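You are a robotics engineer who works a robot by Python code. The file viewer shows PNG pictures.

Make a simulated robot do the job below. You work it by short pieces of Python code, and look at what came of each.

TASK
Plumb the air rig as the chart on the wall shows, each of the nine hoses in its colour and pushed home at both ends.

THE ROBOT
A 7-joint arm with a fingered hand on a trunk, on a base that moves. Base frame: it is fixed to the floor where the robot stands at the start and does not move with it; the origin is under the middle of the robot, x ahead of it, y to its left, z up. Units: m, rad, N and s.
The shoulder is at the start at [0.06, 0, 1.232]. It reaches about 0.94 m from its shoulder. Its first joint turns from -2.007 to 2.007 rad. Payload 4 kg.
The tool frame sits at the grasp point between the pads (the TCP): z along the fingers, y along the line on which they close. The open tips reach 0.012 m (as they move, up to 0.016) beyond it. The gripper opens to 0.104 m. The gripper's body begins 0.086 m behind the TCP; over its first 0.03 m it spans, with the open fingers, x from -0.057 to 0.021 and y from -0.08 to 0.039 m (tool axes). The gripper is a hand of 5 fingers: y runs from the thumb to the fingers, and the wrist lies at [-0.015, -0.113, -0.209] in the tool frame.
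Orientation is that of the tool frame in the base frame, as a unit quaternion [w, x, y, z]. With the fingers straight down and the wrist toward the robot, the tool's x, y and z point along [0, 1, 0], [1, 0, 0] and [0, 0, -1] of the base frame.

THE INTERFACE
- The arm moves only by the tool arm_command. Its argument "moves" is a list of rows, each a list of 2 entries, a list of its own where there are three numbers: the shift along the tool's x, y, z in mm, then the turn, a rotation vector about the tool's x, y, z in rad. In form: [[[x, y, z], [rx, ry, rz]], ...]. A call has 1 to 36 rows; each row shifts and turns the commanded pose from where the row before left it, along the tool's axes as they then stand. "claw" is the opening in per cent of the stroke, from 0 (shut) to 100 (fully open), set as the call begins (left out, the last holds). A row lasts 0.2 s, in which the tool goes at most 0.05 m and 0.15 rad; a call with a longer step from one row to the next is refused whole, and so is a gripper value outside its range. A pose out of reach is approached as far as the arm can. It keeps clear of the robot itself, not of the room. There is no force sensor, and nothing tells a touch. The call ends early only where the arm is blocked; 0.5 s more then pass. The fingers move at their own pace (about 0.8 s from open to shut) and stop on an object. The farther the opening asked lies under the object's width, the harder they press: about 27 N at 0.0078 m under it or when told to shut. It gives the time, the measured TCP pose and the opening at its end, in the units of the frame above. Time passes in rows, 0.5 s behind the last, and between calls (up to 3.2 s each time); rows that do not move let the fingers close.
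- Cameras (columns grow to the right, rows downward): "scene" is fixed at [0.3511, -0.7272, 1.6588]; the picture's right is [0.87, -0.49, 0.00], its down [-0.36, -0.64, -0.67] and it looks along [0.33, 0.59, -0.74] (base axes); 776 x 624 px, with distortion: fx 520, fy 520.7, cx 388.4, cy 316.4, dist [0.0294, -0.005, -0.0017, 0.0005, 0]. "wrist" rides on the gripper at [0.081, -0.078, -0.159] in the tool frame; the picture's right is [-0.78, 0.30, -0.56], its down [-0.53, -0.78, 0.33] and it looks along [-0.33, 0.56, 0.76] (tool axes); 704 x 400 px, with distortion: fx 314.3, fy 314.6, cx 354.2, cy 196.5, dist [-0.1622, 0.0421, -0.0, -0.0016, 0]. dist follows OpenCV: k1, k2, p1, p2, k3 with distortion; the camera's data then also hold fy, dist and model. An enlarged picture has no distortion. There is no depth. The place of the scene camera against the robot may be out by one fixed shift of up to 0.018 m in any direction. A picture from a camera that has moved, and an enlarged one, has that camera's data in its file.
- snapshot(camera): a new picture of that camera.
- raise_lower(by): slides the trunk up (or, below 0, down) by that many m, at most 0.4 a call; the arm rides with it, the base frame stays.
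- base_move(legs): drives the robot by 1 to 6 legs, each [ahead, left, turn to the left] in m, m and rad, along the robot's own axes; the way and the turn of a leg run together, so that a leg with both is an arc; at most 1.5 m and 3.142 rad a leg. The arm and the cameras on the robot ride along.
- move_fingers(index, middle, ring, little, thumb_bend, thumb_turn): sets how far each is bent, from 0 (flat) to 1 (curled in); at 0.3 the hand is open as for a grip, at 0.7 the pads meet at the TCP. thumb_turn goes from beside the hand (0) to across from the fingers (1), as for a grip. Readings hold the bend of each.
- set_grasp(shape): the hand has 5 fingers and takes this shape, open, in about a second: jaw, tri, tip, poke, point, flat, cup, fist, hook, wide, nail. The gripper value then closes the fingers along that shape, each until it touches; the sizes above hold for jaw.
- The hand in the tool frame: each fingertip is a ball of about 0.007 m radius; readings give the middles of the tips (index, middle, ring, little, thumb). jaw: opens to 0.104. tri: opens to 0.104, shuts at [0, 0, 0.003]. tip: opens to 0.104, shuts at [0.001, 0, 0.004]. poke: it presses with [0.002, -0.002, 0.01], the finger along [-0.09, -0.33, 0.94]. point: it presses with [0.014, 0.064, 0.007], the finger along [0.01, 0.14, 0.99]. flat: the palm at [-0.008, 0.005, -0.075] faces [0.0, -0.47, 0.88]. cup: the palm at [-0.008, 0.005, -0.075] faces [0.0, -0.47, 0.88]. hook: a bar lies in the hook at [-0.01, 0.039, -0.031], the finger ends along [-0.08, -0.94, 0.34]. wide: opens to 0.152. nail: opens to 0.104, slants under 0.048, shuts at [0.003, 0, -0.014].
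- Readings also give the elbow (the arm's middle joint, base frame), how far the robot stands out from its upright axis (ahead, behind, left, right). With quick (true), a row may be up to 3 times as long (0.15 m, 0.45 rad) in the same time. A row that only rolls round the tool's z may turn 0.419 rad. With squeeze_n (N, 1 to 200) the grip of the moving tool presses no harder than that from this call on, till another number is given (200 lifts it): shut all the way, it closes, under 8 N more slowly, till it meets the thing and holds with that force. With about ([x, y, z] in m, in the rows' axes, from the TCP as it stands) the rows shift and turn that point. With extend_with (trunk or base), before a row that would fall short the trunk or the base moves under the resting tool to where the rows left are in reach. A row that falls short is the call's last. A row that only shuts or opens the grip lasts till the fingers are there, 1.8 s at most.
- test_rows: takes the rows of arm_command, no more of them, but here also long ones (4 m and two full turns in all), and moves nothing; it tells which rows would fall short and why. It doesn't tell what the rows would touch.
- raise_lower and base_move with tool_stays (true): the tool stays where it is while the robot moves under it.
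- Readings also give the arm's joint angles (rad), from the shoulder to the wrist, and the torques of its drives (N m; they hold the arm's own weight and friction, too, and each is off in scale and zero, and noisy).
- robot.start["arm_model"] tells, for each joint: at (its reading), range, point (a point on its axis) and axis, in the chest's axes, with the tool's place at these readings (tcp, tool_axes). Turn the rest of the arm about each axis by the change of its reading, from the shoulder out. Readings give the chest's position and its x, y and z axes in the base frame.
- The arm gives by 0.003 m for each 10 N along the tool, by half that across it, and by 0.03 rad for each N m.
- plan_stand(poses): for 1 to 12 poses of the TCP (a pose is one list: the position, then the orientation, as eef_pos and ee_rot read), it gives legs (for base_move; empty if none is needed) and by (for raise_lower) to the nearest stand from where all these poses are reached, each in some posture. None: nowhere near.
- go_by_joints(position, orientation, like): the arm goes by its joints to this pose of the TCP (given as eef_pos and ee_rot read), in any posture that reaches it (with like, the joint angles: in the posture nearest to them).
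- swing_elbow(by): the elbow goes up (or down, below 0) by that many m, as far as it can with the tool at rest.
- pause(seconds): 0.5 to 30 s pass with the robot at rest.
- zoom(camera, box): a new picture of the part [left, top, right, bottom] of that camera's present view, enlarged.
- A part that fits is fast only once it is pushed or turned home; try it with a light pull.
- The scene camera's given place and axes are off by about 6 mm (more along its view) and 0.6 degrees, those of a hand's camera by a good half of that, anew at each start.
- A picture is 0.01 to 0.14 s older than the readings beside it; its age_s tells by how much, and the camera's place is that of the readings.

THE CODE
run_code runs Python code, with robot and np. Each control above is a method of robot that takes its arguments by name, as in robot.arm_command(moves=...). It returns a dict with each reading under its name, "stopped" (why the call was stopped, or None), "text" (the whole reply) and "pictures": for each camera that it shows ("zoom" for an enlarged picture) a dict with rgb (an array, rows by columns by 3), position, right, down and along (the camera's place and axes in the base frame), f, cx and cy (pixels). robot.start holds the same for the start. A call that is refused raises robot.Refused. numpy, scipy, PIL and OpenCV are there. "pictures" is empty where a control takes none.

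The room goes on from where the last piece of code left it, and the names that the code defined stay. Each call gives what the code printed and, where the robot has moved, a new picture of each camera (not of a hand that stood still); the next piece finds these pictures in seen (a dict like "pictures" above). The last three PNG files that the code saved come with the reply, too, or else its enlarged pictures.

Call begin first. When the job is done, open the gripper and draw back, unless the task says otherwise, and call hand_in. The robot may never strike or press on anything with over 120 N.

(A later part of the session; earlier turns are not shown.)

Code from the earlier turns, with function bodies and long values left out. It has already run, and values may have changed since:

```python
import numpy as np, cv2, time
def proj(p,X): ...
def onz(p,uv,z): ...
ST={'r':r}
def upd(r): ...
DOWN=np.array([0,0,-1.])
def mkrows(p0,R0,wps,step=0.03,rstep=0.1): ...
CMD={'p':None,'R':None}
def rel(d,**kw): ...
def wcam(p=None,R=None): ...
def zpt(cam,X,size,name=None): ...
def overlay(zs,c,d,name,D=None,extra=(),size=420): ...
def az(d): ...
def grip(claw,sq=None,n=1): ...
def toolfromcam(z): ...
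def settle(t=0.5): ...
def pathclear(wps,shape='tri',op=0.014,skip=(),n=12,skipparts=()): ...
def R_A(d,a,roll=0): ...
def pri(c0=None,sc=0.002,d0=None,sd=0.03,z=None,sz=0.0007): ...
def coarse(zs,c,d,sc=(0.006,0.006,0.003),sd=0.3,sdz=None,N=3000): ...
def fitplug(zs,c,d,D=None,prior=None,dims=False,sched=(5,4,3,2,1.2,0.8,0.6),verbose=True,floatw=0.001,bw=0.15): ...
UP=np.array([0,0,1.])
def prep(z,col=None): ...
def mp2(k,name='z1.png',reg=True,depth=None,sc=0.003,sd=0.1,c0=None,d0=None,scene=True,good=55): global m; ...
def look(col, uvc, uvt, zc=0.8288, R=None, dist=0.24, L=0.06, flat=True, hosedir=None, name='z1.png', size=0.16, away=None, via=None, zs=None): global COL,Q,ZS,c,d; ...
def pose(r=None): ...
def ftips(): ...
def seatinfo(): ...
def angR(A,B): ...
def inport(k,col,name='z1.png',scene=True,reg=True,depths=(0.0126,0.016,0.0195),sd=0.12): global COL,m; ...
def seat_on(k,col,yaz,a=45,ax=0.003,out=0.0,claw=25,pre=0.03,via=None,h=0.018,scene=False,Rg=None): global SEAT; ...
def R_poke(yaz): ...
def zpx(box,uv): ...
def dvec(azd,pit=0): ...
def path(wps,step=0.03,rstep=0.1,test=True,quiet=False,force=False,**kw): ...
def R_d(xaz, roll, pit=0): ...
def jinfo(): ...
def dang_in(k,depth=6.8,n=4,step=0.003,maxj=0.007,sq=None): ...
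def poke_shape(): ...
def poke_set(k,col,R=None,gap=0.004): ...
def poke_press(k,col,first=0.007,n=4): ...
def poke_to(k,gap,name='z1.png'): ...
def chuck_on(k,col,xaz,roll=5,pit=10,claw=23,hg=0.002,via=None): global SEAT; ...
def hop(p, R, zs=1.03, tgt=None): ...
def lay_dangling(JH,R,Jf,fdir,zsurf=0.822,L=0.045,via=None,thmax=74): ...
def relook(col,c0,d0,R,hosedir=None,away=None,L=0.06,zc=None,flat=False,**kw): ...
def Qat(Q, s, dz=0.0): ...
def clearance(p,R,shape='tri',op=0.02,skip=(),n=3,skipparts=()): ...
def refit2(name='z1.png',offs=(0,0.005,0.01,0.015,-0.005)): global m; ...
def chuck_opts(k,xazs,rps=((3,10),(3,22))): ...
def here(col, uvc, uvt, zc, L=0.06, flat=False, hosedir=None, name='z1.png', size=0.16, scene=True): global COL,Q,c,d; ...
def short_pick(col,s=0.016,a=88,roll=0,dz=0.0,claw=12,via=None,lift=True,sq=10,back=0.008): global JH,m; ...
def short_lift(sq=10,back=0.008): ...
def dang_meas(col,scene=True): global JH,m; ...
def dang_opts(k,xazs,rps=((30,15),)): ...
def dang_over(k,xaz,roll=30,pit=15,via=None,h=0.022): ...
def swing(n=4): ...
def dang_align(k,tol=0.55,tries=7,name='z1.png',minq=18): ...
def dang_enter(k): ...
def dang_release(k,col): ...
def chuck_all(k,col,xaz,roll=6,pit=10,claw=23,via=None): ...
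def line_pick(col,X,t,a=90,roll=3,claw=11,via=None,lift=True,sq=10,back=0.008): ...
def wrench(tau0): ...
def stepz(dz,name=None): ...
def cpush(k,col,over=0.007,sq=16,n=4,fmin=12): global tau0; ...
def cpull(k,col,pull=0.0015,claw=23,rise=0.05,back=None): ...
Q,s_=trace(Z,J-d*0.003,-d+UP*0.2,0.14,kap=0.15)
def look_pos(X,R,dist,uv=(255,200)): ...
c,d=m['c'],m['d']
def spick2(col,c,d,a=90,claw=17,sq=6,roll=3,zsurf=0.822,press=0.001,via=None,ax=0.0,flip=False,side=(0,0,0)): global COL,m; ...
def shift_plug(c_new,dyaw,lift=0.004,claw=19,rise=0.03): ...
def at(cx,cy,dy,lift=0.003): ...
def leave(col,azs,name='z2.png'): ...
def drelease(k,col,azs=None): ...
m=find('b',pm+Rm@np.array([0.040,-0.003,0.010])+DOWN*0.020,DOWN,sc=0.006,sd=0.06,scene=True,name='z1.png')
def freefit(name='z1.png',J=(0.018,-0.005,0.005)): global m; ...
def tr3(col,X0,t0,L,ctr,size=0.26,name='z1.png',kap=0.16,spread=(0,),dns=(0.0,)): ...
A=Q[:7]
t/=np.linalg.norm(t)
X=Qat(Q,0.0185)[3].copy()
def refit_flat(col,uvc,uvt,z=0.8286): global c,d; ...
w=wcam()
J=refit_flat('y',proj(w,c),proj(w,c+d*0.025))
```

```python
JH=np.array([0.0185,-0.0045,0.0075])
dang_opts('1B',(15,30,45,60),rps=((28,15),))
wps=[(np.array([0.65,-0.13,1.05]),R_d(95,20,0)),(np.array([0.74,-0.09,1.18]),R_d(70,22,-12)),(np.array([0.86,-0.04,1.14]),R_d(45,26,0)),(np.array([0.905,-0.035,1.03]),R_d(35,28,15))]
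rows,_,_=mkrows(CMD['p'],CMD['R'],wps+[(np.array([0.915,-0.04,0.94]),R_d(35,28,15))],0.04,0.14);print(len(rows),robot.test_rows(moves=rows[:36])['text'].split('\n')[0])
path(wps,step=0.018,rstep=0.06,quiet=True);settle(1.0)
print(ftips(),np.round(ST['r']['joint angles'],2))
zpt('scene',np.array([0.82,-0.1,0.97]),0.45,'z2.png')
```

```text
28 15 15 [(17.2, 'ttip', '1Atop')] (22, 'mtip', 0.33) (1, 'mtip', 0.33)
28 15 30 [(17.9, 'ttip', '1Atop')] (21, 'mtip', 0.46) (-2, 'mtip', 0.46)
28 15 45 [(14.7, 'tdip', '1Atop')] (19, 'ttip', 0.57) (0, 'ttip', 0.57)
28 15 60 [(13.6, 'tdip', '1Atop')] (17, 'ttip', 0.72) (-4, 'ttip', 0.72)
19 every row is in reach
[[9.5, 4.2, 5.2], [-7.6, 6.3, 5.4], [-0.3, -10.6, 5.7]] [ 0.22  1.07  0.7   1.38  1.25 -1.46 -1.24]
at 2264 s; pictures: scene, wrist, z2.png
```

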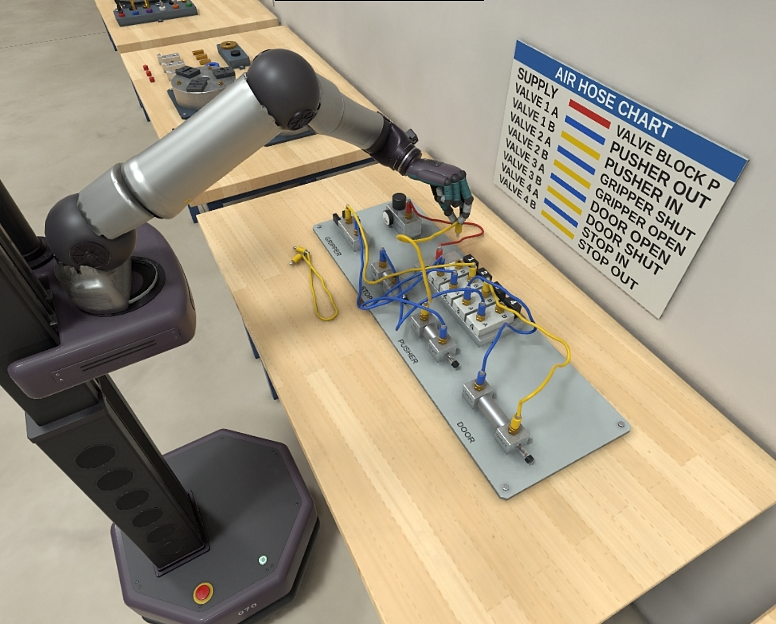

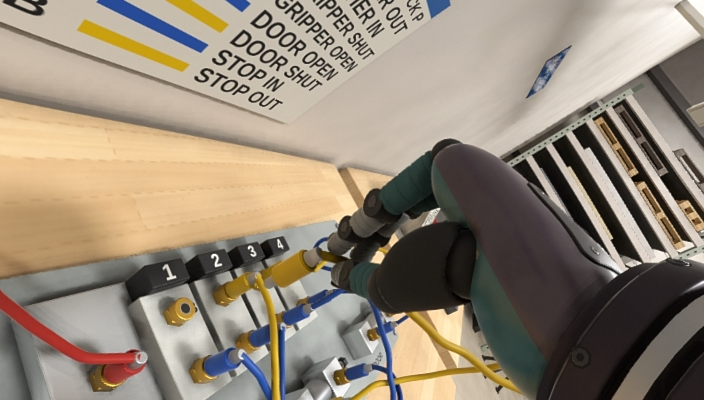

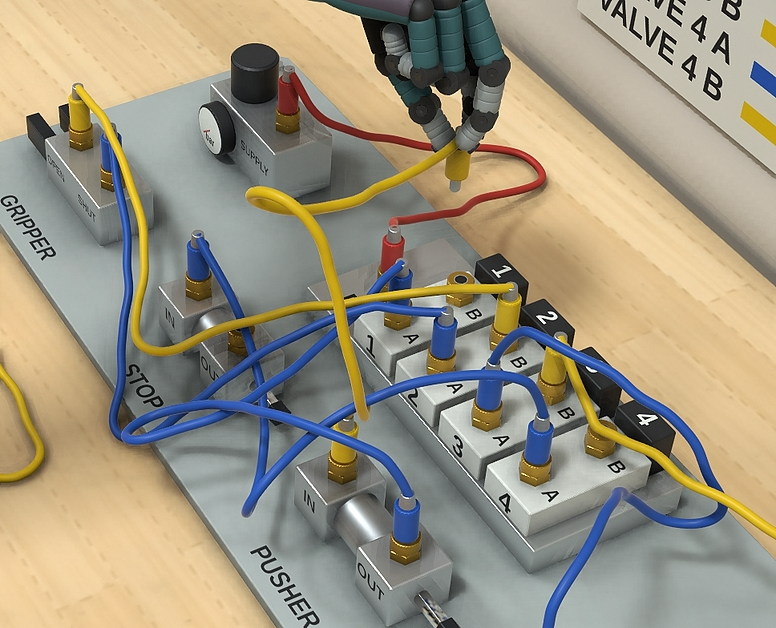

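```python
COL='y'
dang_over('1B',35,28,15)
upd(robot.pause(seconds=3));mp2('1B',c0=m['c'],d0=DOWN,sc=0.003,sd=0.06,good=45);jinfo()
if np.linalg.norm(m['d'][:2])<0.05 and min(m['q'])>30:
    ok=dang_align('1B');print(ok)
```

```text
clear [(60.6, 'ttip', '1Atop', 1.0), (38.6, 'ttip', '1Atop', 1.0)]
  t=2271.3 inl [50, 63] reg 5.0 [ 0.3 -0.3  0.9] hand [ 24.2 -15.3  25.2] TIP [-1.2 -1.5 20.6] tilt [0.  0.1] open 0.0
   junction in hand [18.7 -5.6  7.2] [[9.5, 4.2, 5.2], [-7.8, 5.5, 5.1], [-0.6, -11.7, 4.6]]
  t=2274.3 inl [45, 60] reg 5.0 [ 0.3 -0.3  0.9] hand [ 24.2 -15.3  25.2] TIP [-1.1 -1.4 20.6] tilt [0.1 0.3] open 0.0
   junction in hand [18.7 -5.6  7.2] [[9.5, 4.2, 5.2], [-7.8, 5.5, 5.1], [-0.6, -11.7, 4.6]]
  t=2281.6 inl [45, 76] reg 4.2 [-0.2  0.  -0.2] hand [ 24.3 -15.5  24.7] TIP [-0.4  2.3  3.6] tilt [-0.   0.1] open 0.0
  t=2286.3 inl [51, 68] reg 4.3 [-0.9 -0.4  0.7] hand [ 24.4 -15.7  24.6] TIP [ 0.8 -0.8  1.6] tilt [-0.  -0.4] open 0.0
  t=2290.7 inl [47, 72] reg 4.2 [ 0.1  0.3 -0.9] hand [ 24.6 -15.9  23.4] TIP [ 0.  -0.5  2. ] tilt [ 0.3 -0.9] open 0.0
True
at 2291 s; pictures: scene, wrist, z1.png
```

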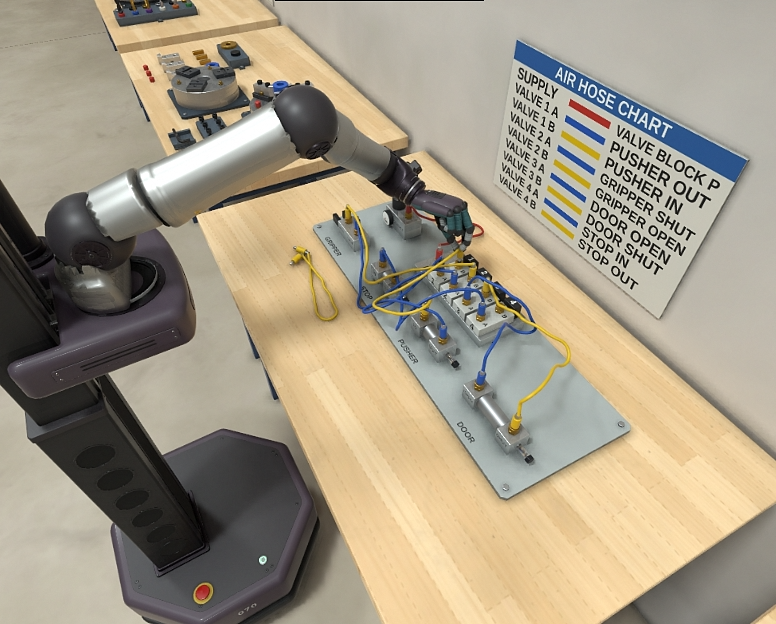

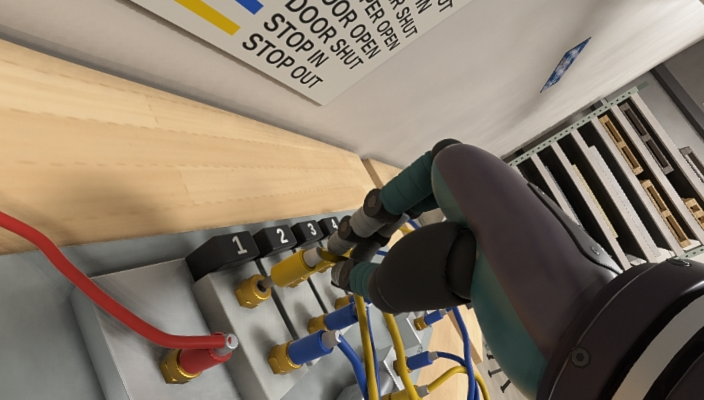

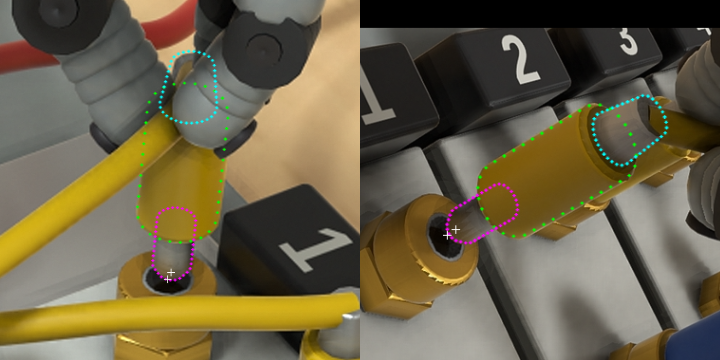

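```python
ok=dang_enter('1B');print(ok)
if ok:
    xa=drelease('1B','y');chuck_opts('1B',(15,30,45,60),rps=((6,10),(14,10)))
```

```text
t=2292.4 inl [39, 74] reg 4.3 [ 0.3  0.3 -0.8] hand [ 24.8 -15.8  22.3] TIP [-0.  -0.2 -2.7] tilt [0.1 1.1] open 0.0
   junction in hand [19.1 -5.8  4.5] [[9.5, 4.2, 5.2], [-7.8, 5.5, 5.1], [-0.6, -11.7, 4.6]]
  t=2293.5 inl [33, 68] reg 3.9 [-0. -0.  0.] hand [ 23.8 -14.7  23.4] TIP [-0.   0.  -3.4] tilt [-0.7  0.3] open 0.0
   junction in hand [18.6 -4.7  5.4] [[9.5, 4.2, 5.2], [-7.8, 5.5, 5.1], [-0.6, -11.7, 4.6]]
  t=2294.8 inl [37, 70] reg 3.7 [-0.1  0.  -0. ] hand [ 23.6 -14.6  20.8] TIP [ 0.2  0.  -4.7] tilt [-2.  -1.2] open 0.0
   junction in hand [19.1 -4.7  2.6] [[9.5, 4.2, 5.2], [-7.8, 5.5, 5.1], [0.4, -11.1, 4.9]]
  t=2296.0 inl [32, 77] reg 3.3 [ 0.1  0.1 -0.2] hand [ 24.6 -14.4  19.8] TIP [ 0.  -0.1 -6.8] tilt [ 1.  -0.2] open 0.0
   junction in hand [19.  -4.9  1.8] [[9.5, 4.2, 5.2], [-7.8, 5.5, 5.1], [0.4, -11.6, 4.3]]
True
  t=2300.2 inl [53, 80] reg 3.4 [-0.3  0.2 -0.7] hand [ 32.6 -26.2  64.3] H 18.7 tilt [-1.6  2.6] open 0.0171
  hose leaves toward az -154 pitch 6 score 0.84 -> xaz 43
15 6 10 [(8.8, 'mdip', '2Bplug')] [(10.4, 'mdip', '2Bplug')] (1, 'mtip', 0.55)
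15 14 10 [(11.5, 'mdip', '2Btop')] [(13.1, 'mdip', '2Bplug')] (1, 'mtip', 0.54)
30 6 10 [(12.0, 'mdip', '2Bplug')] [(11.2, 'itip', 'sol')] (1, 'mtip', 0.72)
30 14 10 [(14.7, 'mdip', '2Btop')] [(12.6, 'itip', 'sol')] (2, 'mtip', 0.72)
45 6 10 [(17.5, 'itip', 'sol')] [(11.0, 'itip', 'sol')] (3, 'mtip', 0.88)
45 14 10 [(19.2, 'tdip', '1Aplug')] [(12.3, 'itip', 'sol')] (4, 'mtip', 0.88)
60 6 10 [(14.1, 'tdip', '1Atop')] [(11.0, 'itip', 'sol')] (5, 'mtip', 1.07)
60 14 10 [(11.2, 'tdip', '1Aplug')] [(11.7, 'tdip', '1Aplug')] (6, 'mtip', 1.07)
at 2300 s; pictures: scene, wrist, z3.png, z1.png, z2.png
```

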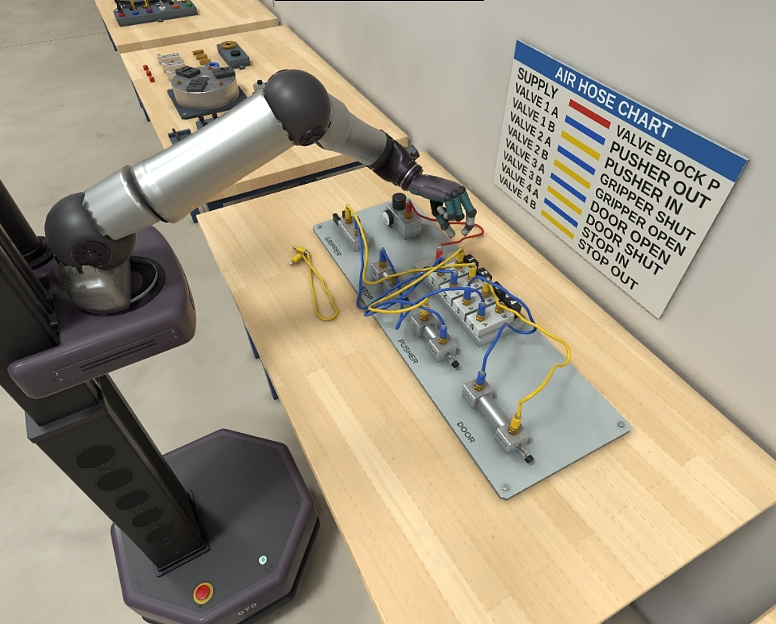

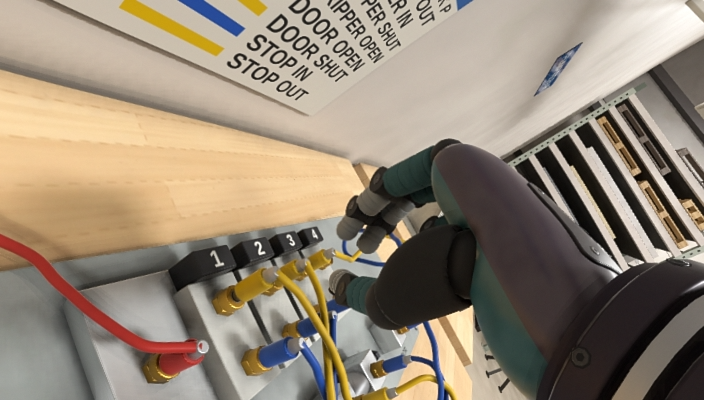

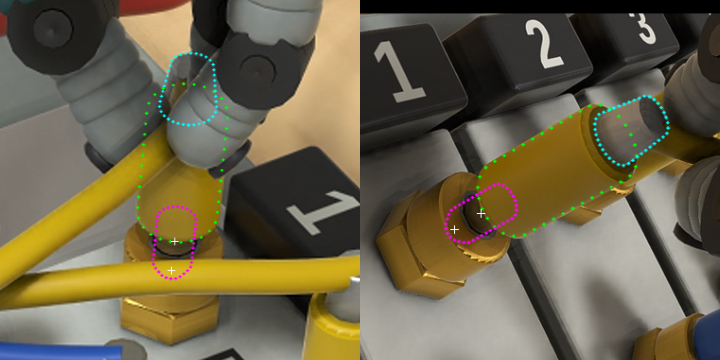

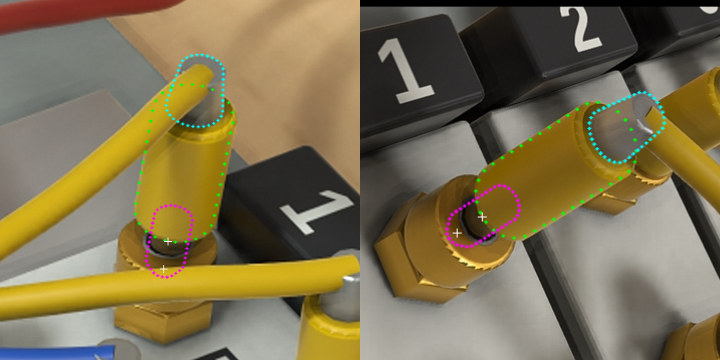

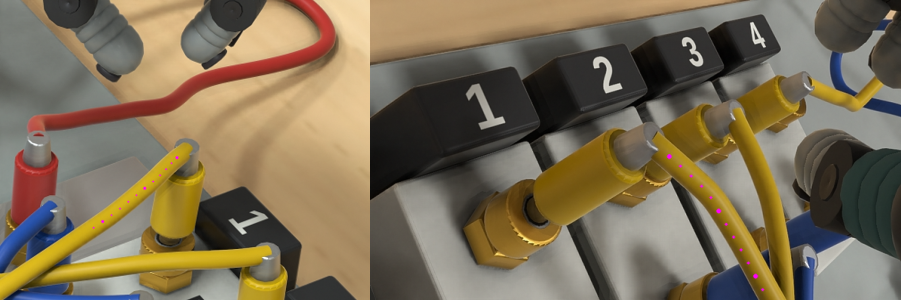

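```python
ok=chuck_all('1B','y',43,8,10)
```

```text
clear [(17.8, 'mdip', '2Bplug')] [(11.9, 'itip', 'sol')]
  t=2302.6 inl [53, 94] reg 3.1 [ 0.3  0.5 -0.5] hand [ 6.5 -2.6 35.8] H 18.6 tilt [-1.7  2.8] open 0.0235
   e [  0.4   1.6 -31.3]
at [ 0.9308 -0.0219  0.9145] err mm [-0.7 -4.3 -0.4] rad [-0.001 -0.002 -0.002] open 0.0235
   e(kin) [-0.5  0.9  0.3]
   e(kin) [-0.5  0.9  0.3]
  t=2304.8 inl [55, 81] reg 3.2 [-0.2  0.3 -0.5] hand [-0.8  3.1  5.9] H 18.9 tilt [-1.4  2.9] open 0.0235
   e [ 0.1 -0.5 -0.1]
   [[8.3, 9.9, 4.1], [-9.1, 12.9, 3.7], [-0.4, -11.0, 3.4]] 0.008
at [ 0.9315 -0.0201  0.9054] err mm [-0.  -2.5  3.7] rad [-0.003 -0.002 -0.001] open 0.0076
  t=2308.0 inl [52, 23] reg 2.5 [-0.5 -1.9  2.4] hand [-1.2  2.1  4.9] H 13.1 tilt [0.1 3.5] open 0.0076
    give [-0.1 -2.5  3.7] F [ 3.3 -2.1 -9.4] [[9.1, 7.3, 2.7], [-9.1, 11.7, 2.5], [-0.1, -10.8, 3.2]]
at [ 0.9315 -0.0199  0.9051] err mm [-0.1 -3.9  5.9] rad [-0.004 -0.003 -0.003] open 0.0076
  t=2308.9 inl [56, 54] reg 2.2 [ 2.3  0.8 -0.5] hand [-3.2  2.7  3.6] H 12.5 tilt [-0.9 -0.2] open 0.0076
    give [ 0.1 -3.7  5.8] F [  4.6  -0.5 -12.6] [[8.2, 7.1, 2.7], [-8.4, 12.6, 3.4], [-0.1, -9.7, 3.2]]
pushed True
   pull: hand rose 0.8 mm, give -0.7 F [ 3.8 -0.3 -2.9]
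  t=2310.2 inl [56, 32] reg 2.5 [ 0.1 -1.6  2.1] hand [-1.9  1.7  4.8] H 13.2 tilt [-0.4  0.7] open 0.0075
at [ 0.9322 -0.0196  0.905 ] err mm [ 0.6 -3.6  8. ] rad [-0.005 -0.006 -0.001] open 0.0076
at [ 0.932  -0.0197  0.9055] err mm [ 0.4 -3.7  3.5] rad [-0.004 -0.005 -0.003] open 0.0076
  t=2315.1 inl [72, 83] reg 3.1 [-1.   0.4 -0.8] hand [ 6.9 -3.  48.3] H 12.2 tilt [ 0.1 -0.3] open 0.0251
{'DO': 'b', 'DS': 'y', 'PI': 'y', 'PO': 'b', '4A': 'b', '3B': 'y', '3A': 'b', 'P': 'r', 'SUP': 'r', 'SI': 'b', '1A': 'b', 'GO': 'y', 'GS': 'b', '2A': 'b', '2B': 'y', '1B': 'y'}
at 2315 s; pictures: scene, wrist, z2.png, z1.png, z3.png
```

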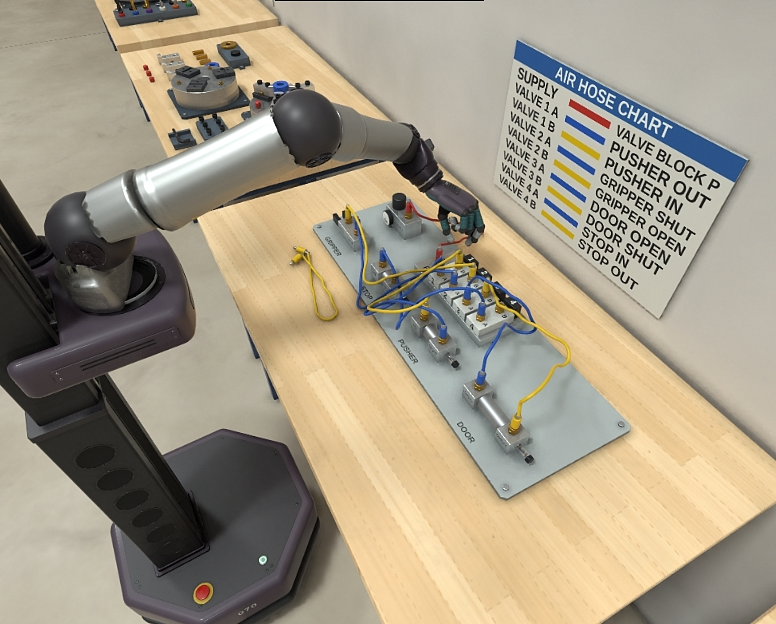

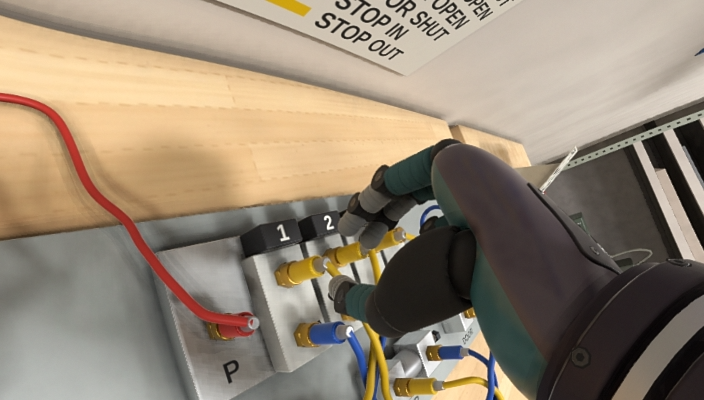

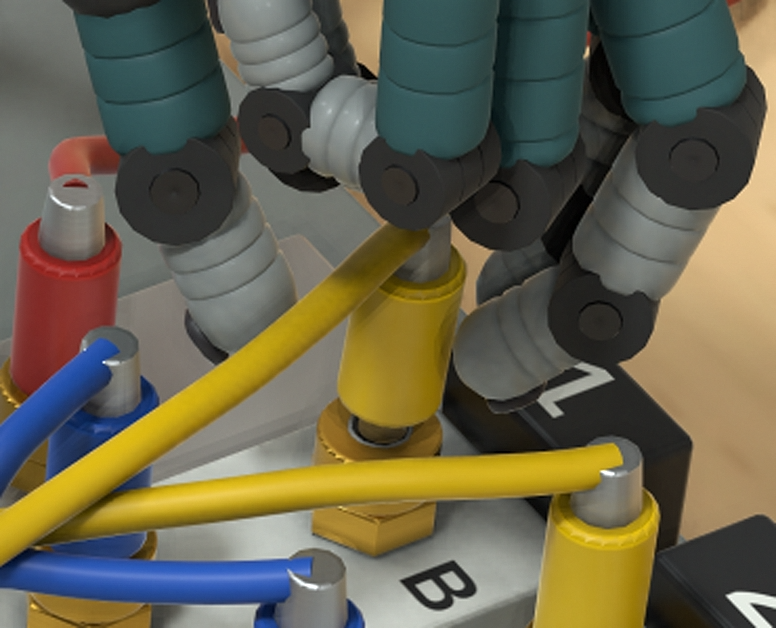

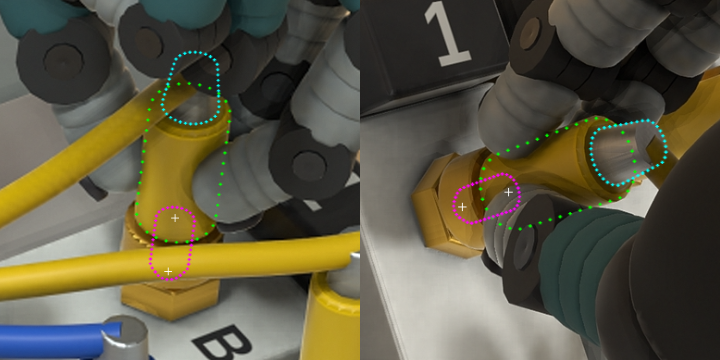

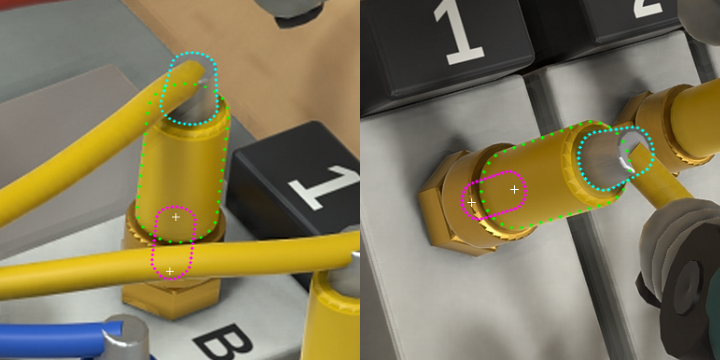

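```python
R1=R_d(90,-5,25)
path([(CMD['p']+UP*0.10+[-0.02,0,0],R_d(45,8,10)),(np.array([0.80,-0.04,1.10]),R1)],step=0.03,rstep=0.12,quiet=True,claw=16);settle()
zpt('wrist',np.array([0.78,0.02,0.9]),0.3,'z1.png')
zpt('scene',np.array([0.79,0.03,0.9]),0.32,'z2.png')
```

```text
at 2318 s; pictures: scene, wrist, z1.png, z2.png
```

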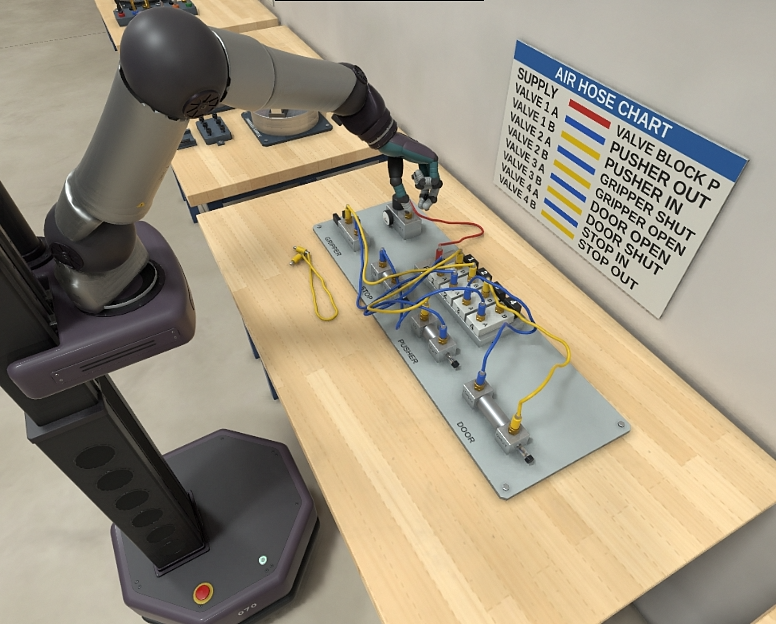

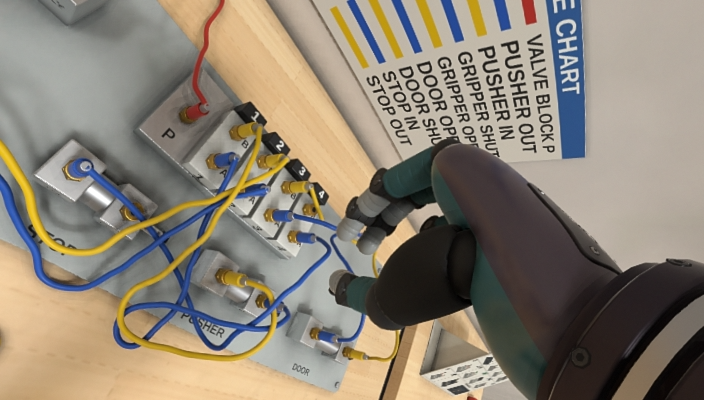

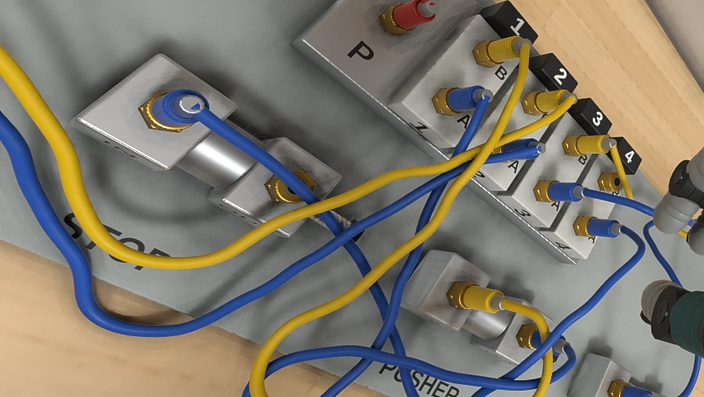

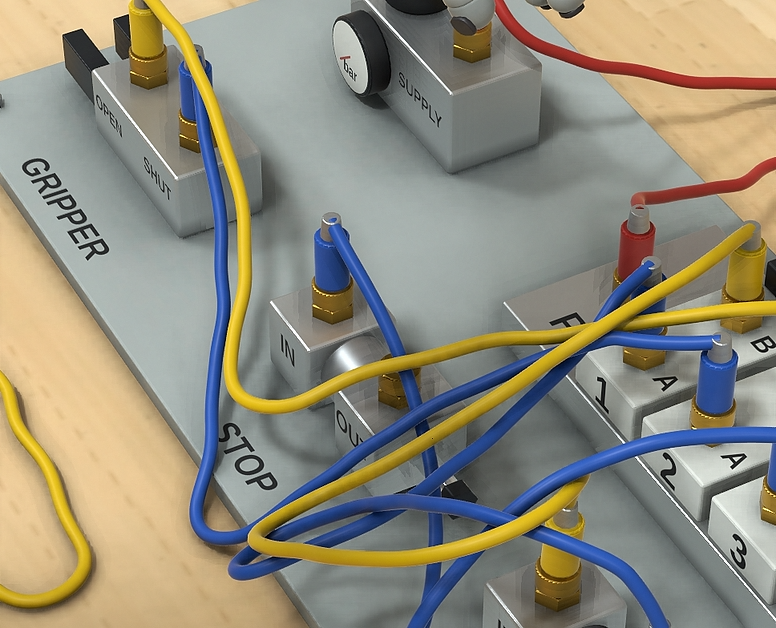

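```python
R1=R_d(90,0,0)
wps=[(np.array([0.822,0.036,0.97]),R1),(np.array([0.822,0.036,0.902]),R1,0.012),(np.array([0.775,0.034,0.902]),R1,0.008),(np.array([0.755,0.036,0.895]),R1,0.008)]
print(pathclear(wps,op=0.0))
grip(0,sq=5)
path(wps[:2],quiet=True);settle();zpt('scene',np.array([0.79,0.02,0.9]),0.18,'z1.png');print(pose()[0])
```

```text
[(56.6, 'ttip', 'SItop', 1.0), (20.5, 'ttip', 'SO', 1.0), (8.6, 'mtip', 'SO', 0.83), (7.8, 'mtip', 'SO', 0.25)]
[0.8223 0.0329 0.902 ]
at 2323 s; pictures: scene, wrist, z1.png
```

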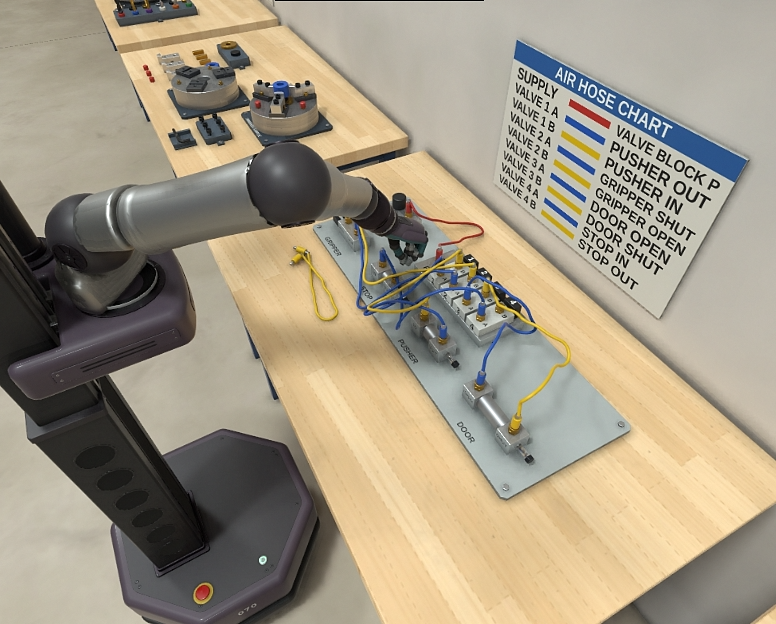

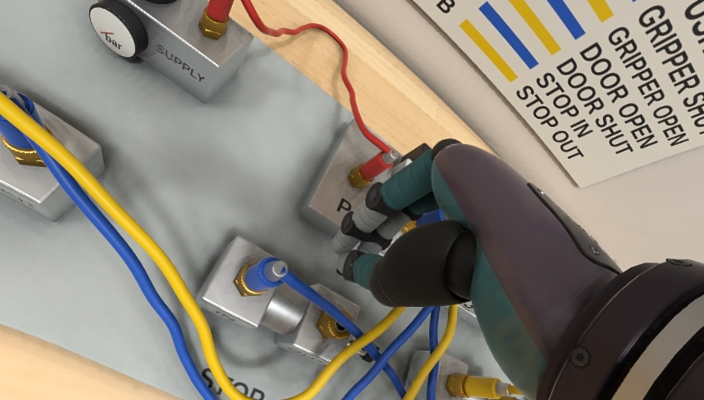

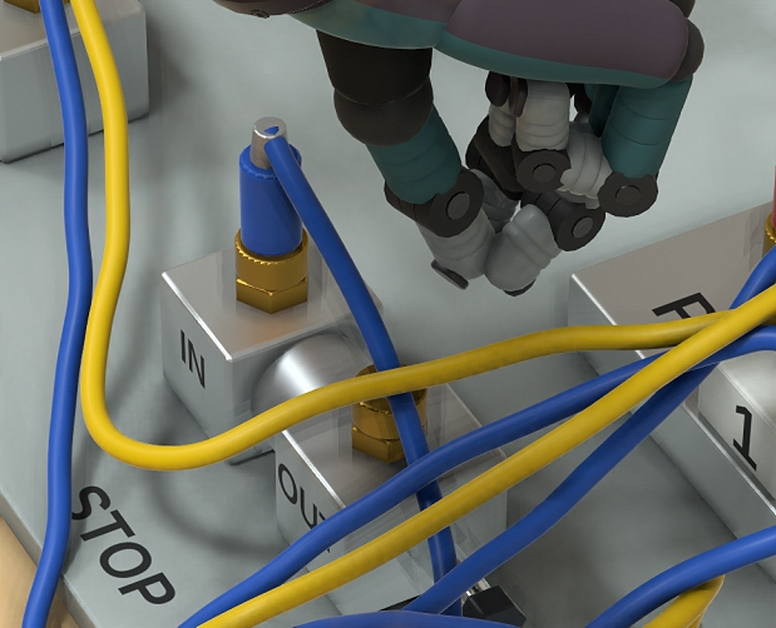

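```python
path([(np.array([0.812,0.039,0.898]),None,0.006),(np.array([0.775,0.039,0.898]),None,0.006),(np.array([0.757,0.040,0.892]),None,0.006)],quiet=True);settle()
zpt('scene',np.array([0.78,0.02,0.9]),0.2,'z1.png');print(pose()[0],pose()[0]-CMD['p'],ftips())
```

```text
[0.7578 0.0362 0.8915] [ 0.0008 -0.0038 -0.0005] [[8.1, 6.2, 3.1], [-9.5, 3.5, 3.9], [0.5, -2.8, 2.6]]
at 2327 s; pictures: scene, wrist, z1.png
```

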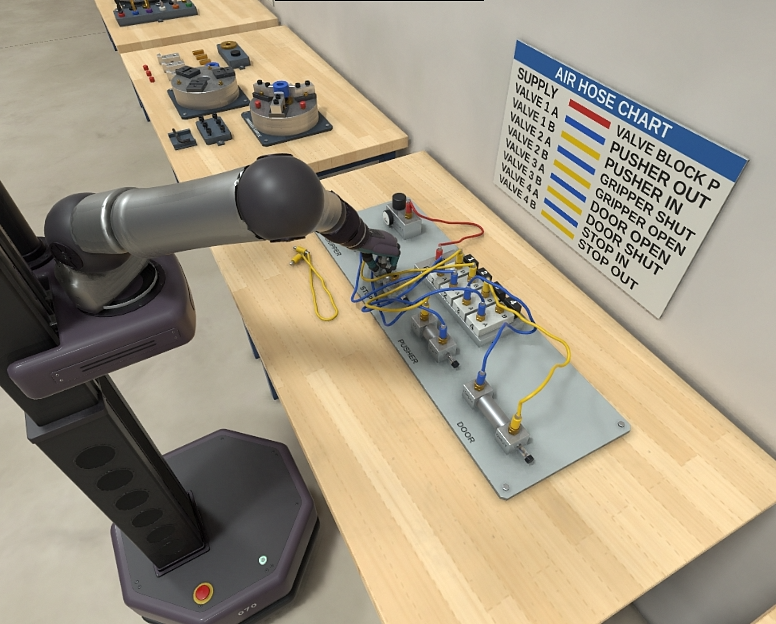

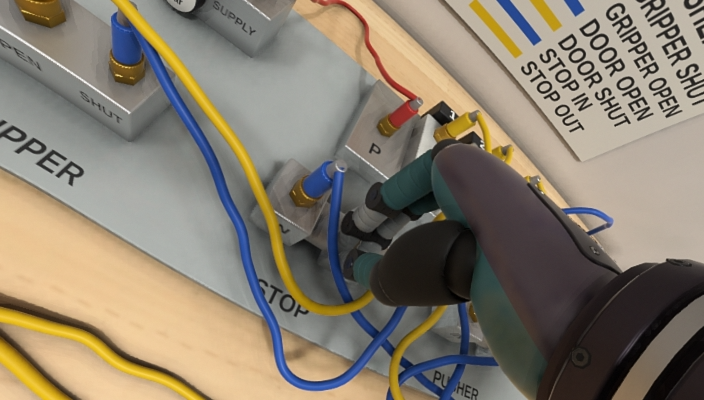

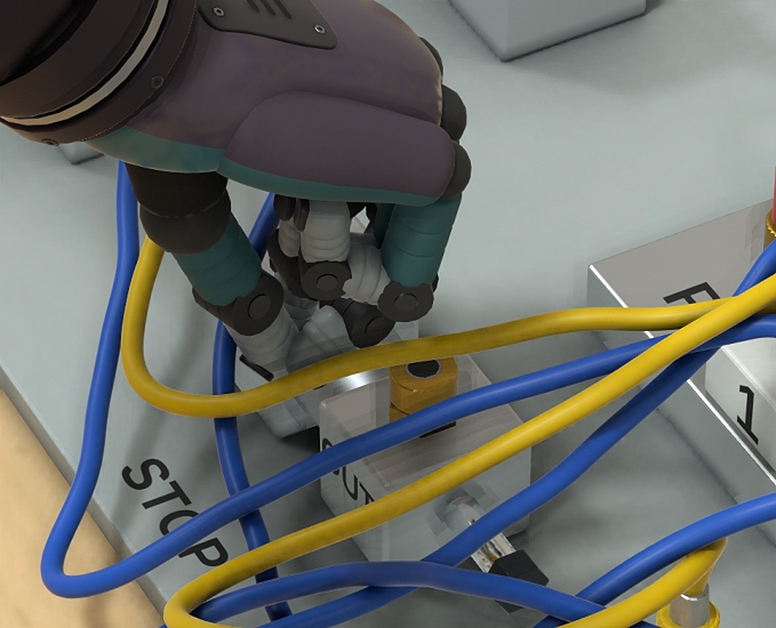

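```python
path([(np.array([0.752,0.040,0.884]),None,0.005)],quiet=True);settle(1.0)
path([(np.array([0.757,0.040,0.92]),None,0.005),(np.array([0.77,0.03,1.0]),None,0.015),(np.array([0.80,-0.04,1.10]),R_d(90,-5,25))],quiet=True);settle(2)
zpt('wrist',np.array([0.78,0.02,0.9]),0.25,'z1.png')
zpt('scene',np.array([0.78,0.02,0.9]),0.25,'z2.png')
```

```text
at 2335 s; pictures: scene, wrist, z1.png, z2.png
```

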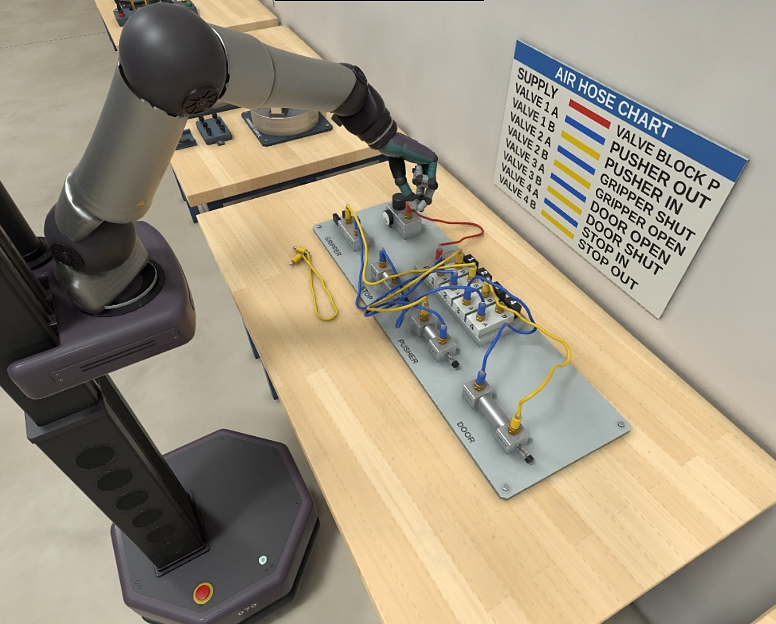

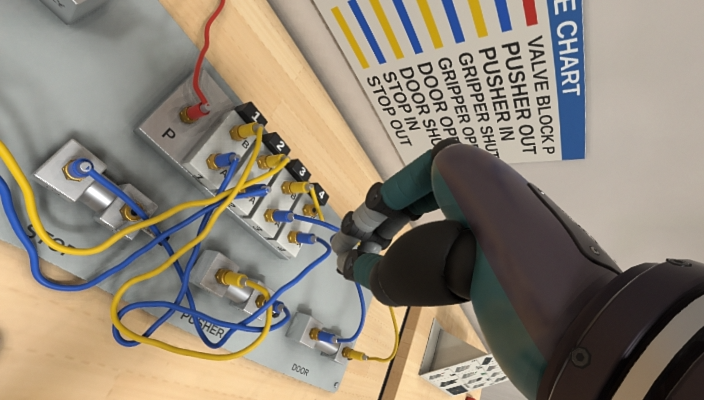

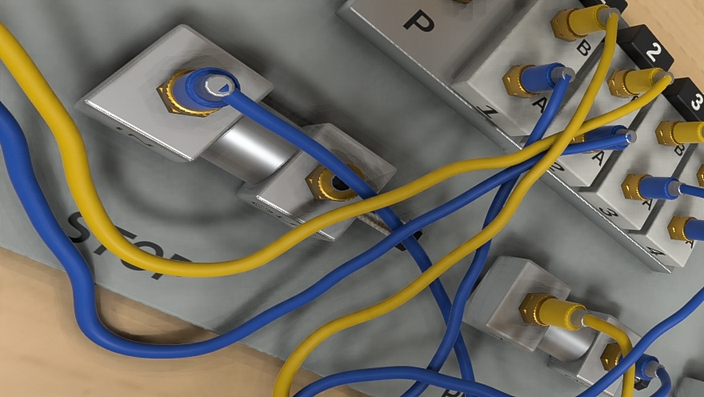

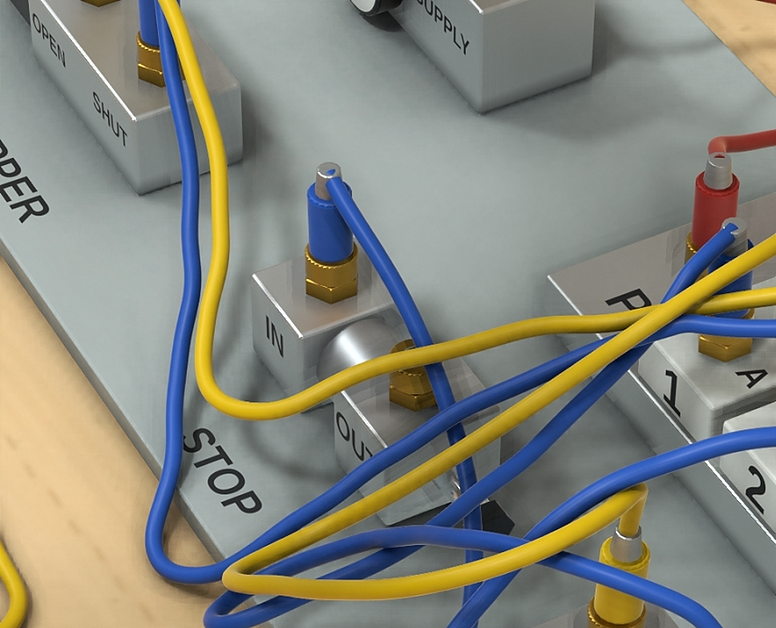

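```python
R1=R_d(90,28,0)
wps=[(np.array([0.762,0.040,0.97]),R1),(np.array([0.762,0.040,0.897]),R1,0.012),(np.array([0.795,0.040,0.897]),R1,0.006),(np.array([0.822,0.040,0.897]),R1,0.006)]
print(pathclear(wps,op=0.0))
path(wps,quiet=True);settle();zpt('scene',np.array([0.80,0.02,0.9]),0.2,'z1.png');print(pose()[0],pose()[0]-CMD['p'])
```

```text
[(53.1, 'itip', 'SItop', 1.0), (11.7, 'idip', 'SIplug', 1.0), (8.5, 'mtip', 'SO', 0.5), (8.8, 'ttip', 'SO', 0.08)]
[0.8236 0.0369 0.8963] [ 0.0016 -0.0031 -0.0007]
at 2342 s; pictures: scene, wrist, z1.png
```

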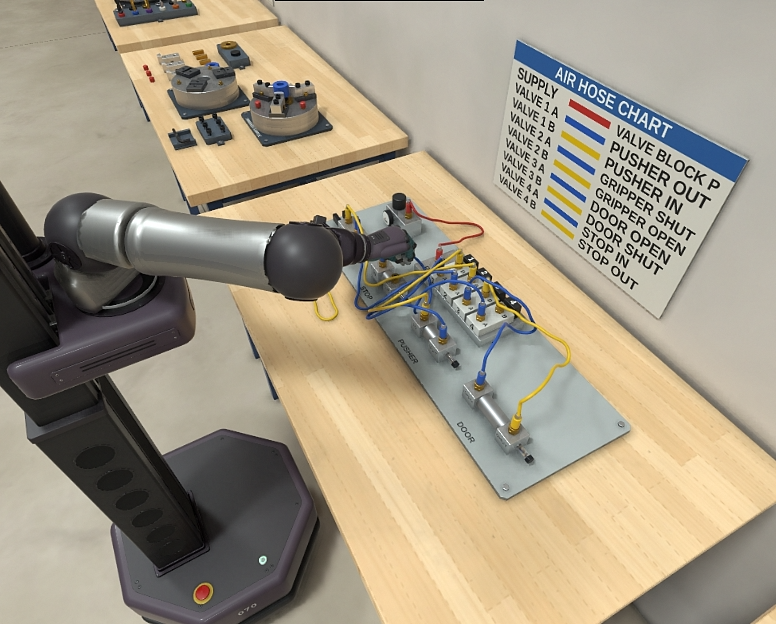

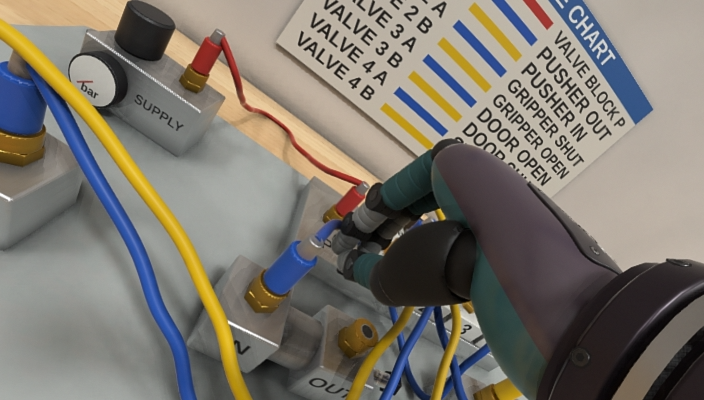

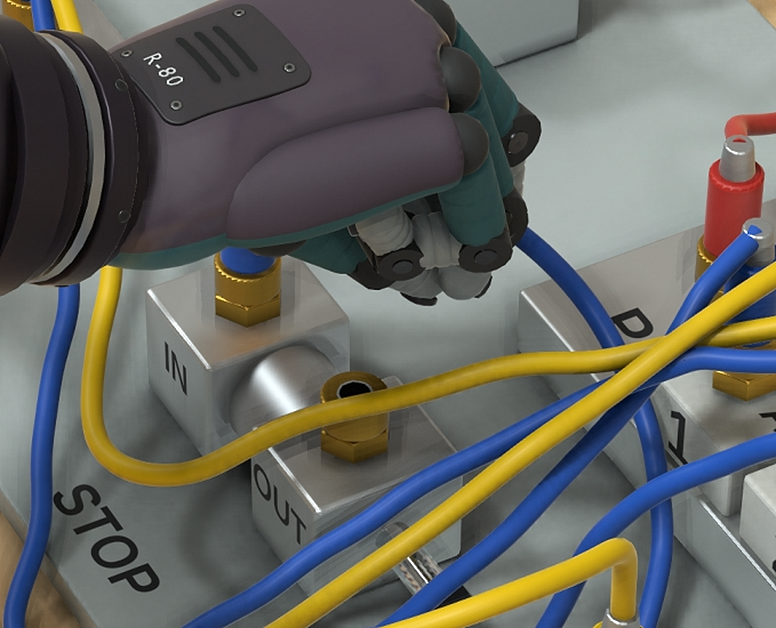

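```python
path([(np.array([0.785,0.040,0.899]),None,0.0025)],quiet=True);settle(1.0)
zpt('scene',np.array([0.80,0.0,0.9]),0.25,'z3.png')
path([(np.array([0.768,0.040,0.905]),None,0.003),(np.array([0.765,0.036,0.99]),None,0.012),(np.array([0.80,-0.04,1.10]),R_d(90,-5,25))],quiet=True);settle(2)
zpt('wrist',np.array([0.80,0.0,0.9]),0.25,'z1.png')
zpt('scene',np.array([0.80,-0.03,0.9]),0.3,'z2.png')
```

```text
at [0.787  0.0365 0.8993] err mm [ 2.  -3.5  0.3] rad [-0.004 -0.007  0.003] open 0.0
at [ 0.8012 -0.0441  1.0999] err mm [ 1.2 -4.1 -0.1] rad [-0.005 -0.004  0.004] open 0.0
at 2353 s; pictures: scene, wrist, z3.png, z1.png, z2.png
```

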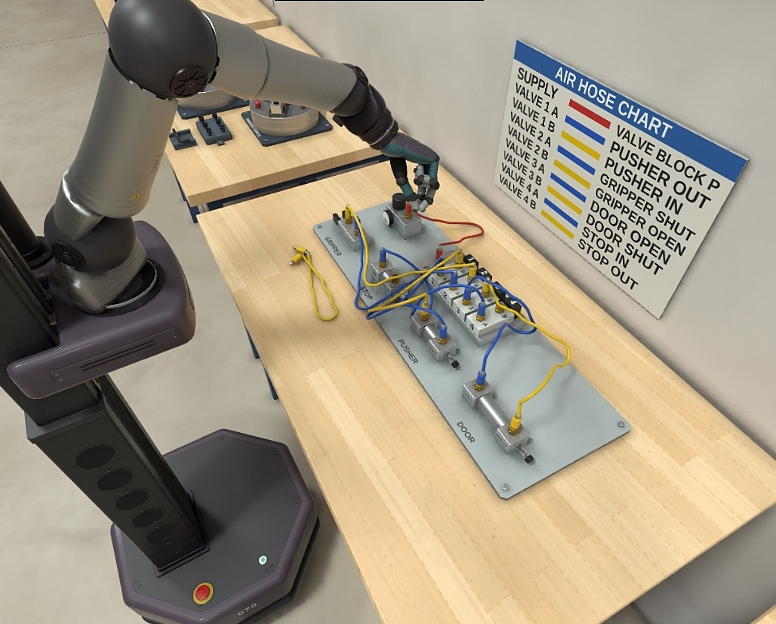

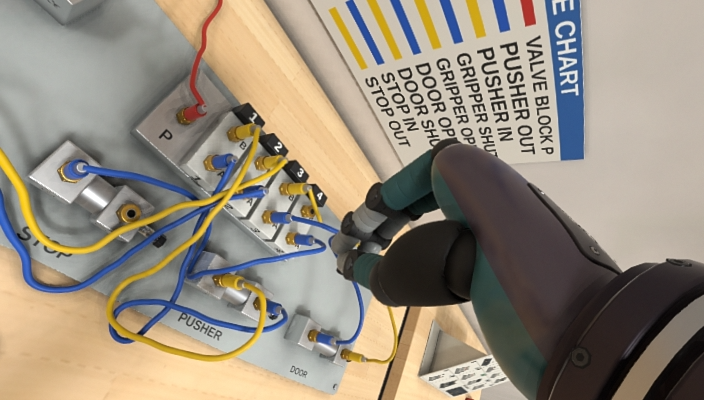

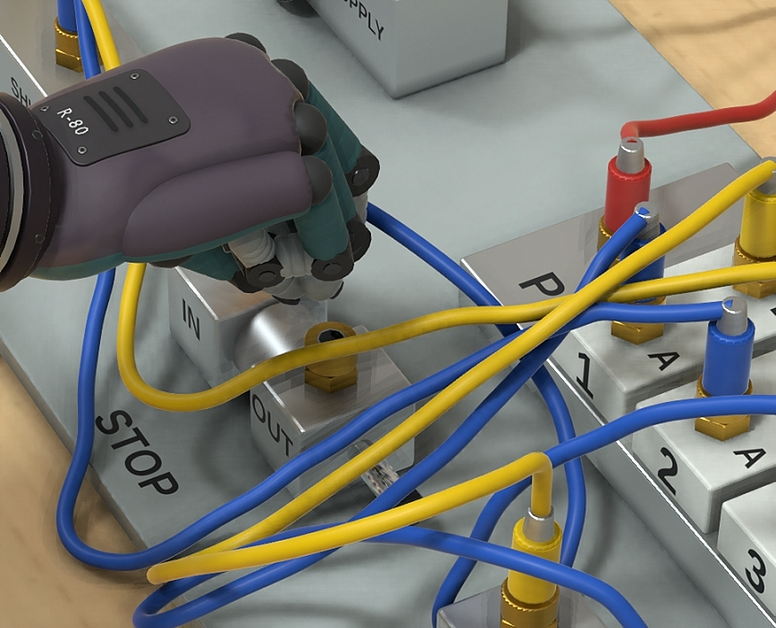

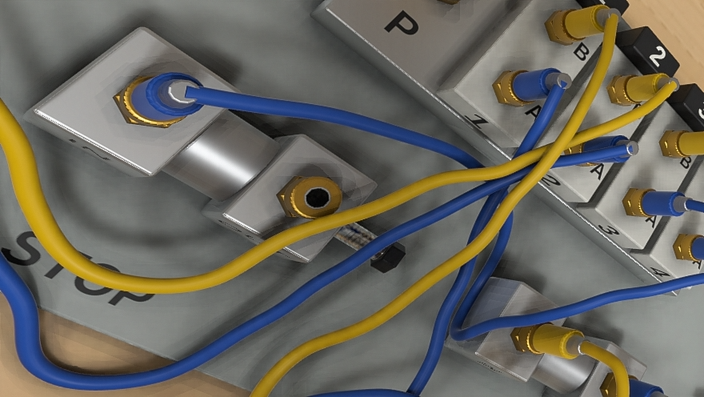

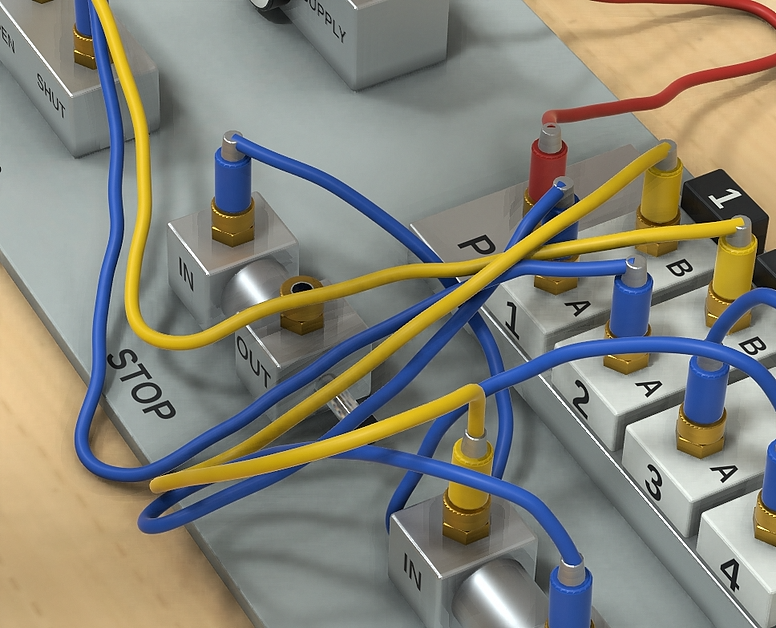

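```python
R1=R_d(60,0,0)
look('y',(298,260),(291,265),zc=0.8288,R=R1,L=0.09,hosedir=dvec(-85,5),name='z1.png',away=[(np.array([0.68,0.12,1.10]),R1)],via=[(np.array([0.60,0.19,1.0]),R1)])
print(np.round(Q[:20:2],4));Qb=Q.copy();cb,db=c.copy(),d.copy()
zpt('wrist',np.array([0.66,0.23,0.83]),0.2,'z2.png')
```

```text
clear [(166.3, 'ttip', 'table', 1.0), (54.0, 'ttip', 'table', 1.0)]
c [0.6389 0.2405 0.8284] az -152 pitch -0 inl [81, 97] hose az 92 z [6.7 6.1 5.8 5.2 4.6 3.9 3.3 3.  2.9 3.1 3.4 3.3] score [0.2 1.  0.9 1.  1.  1.  1.  1.  1.  0.9 1.  0.9]
[[0.6577 0.2462 0.8287]
 [0.6567 0.2395 0.8281]
 [0.6571 0.2321 0.8278]
 [0.6579 0.2241 0.8272]
 [0.6589 0.2161 0.8266]
 [0.6595 0.2082 0.8259]
 [0.6594 0.2002 0.8253]
 [0.6596 0.1923 0.825 ]
 [0.6599 0.1843 0.8249]
 [0.6601 0.1763 0.8251]]
at 2358 s; pictures: scene, wrist, z1.png, z2.png
```

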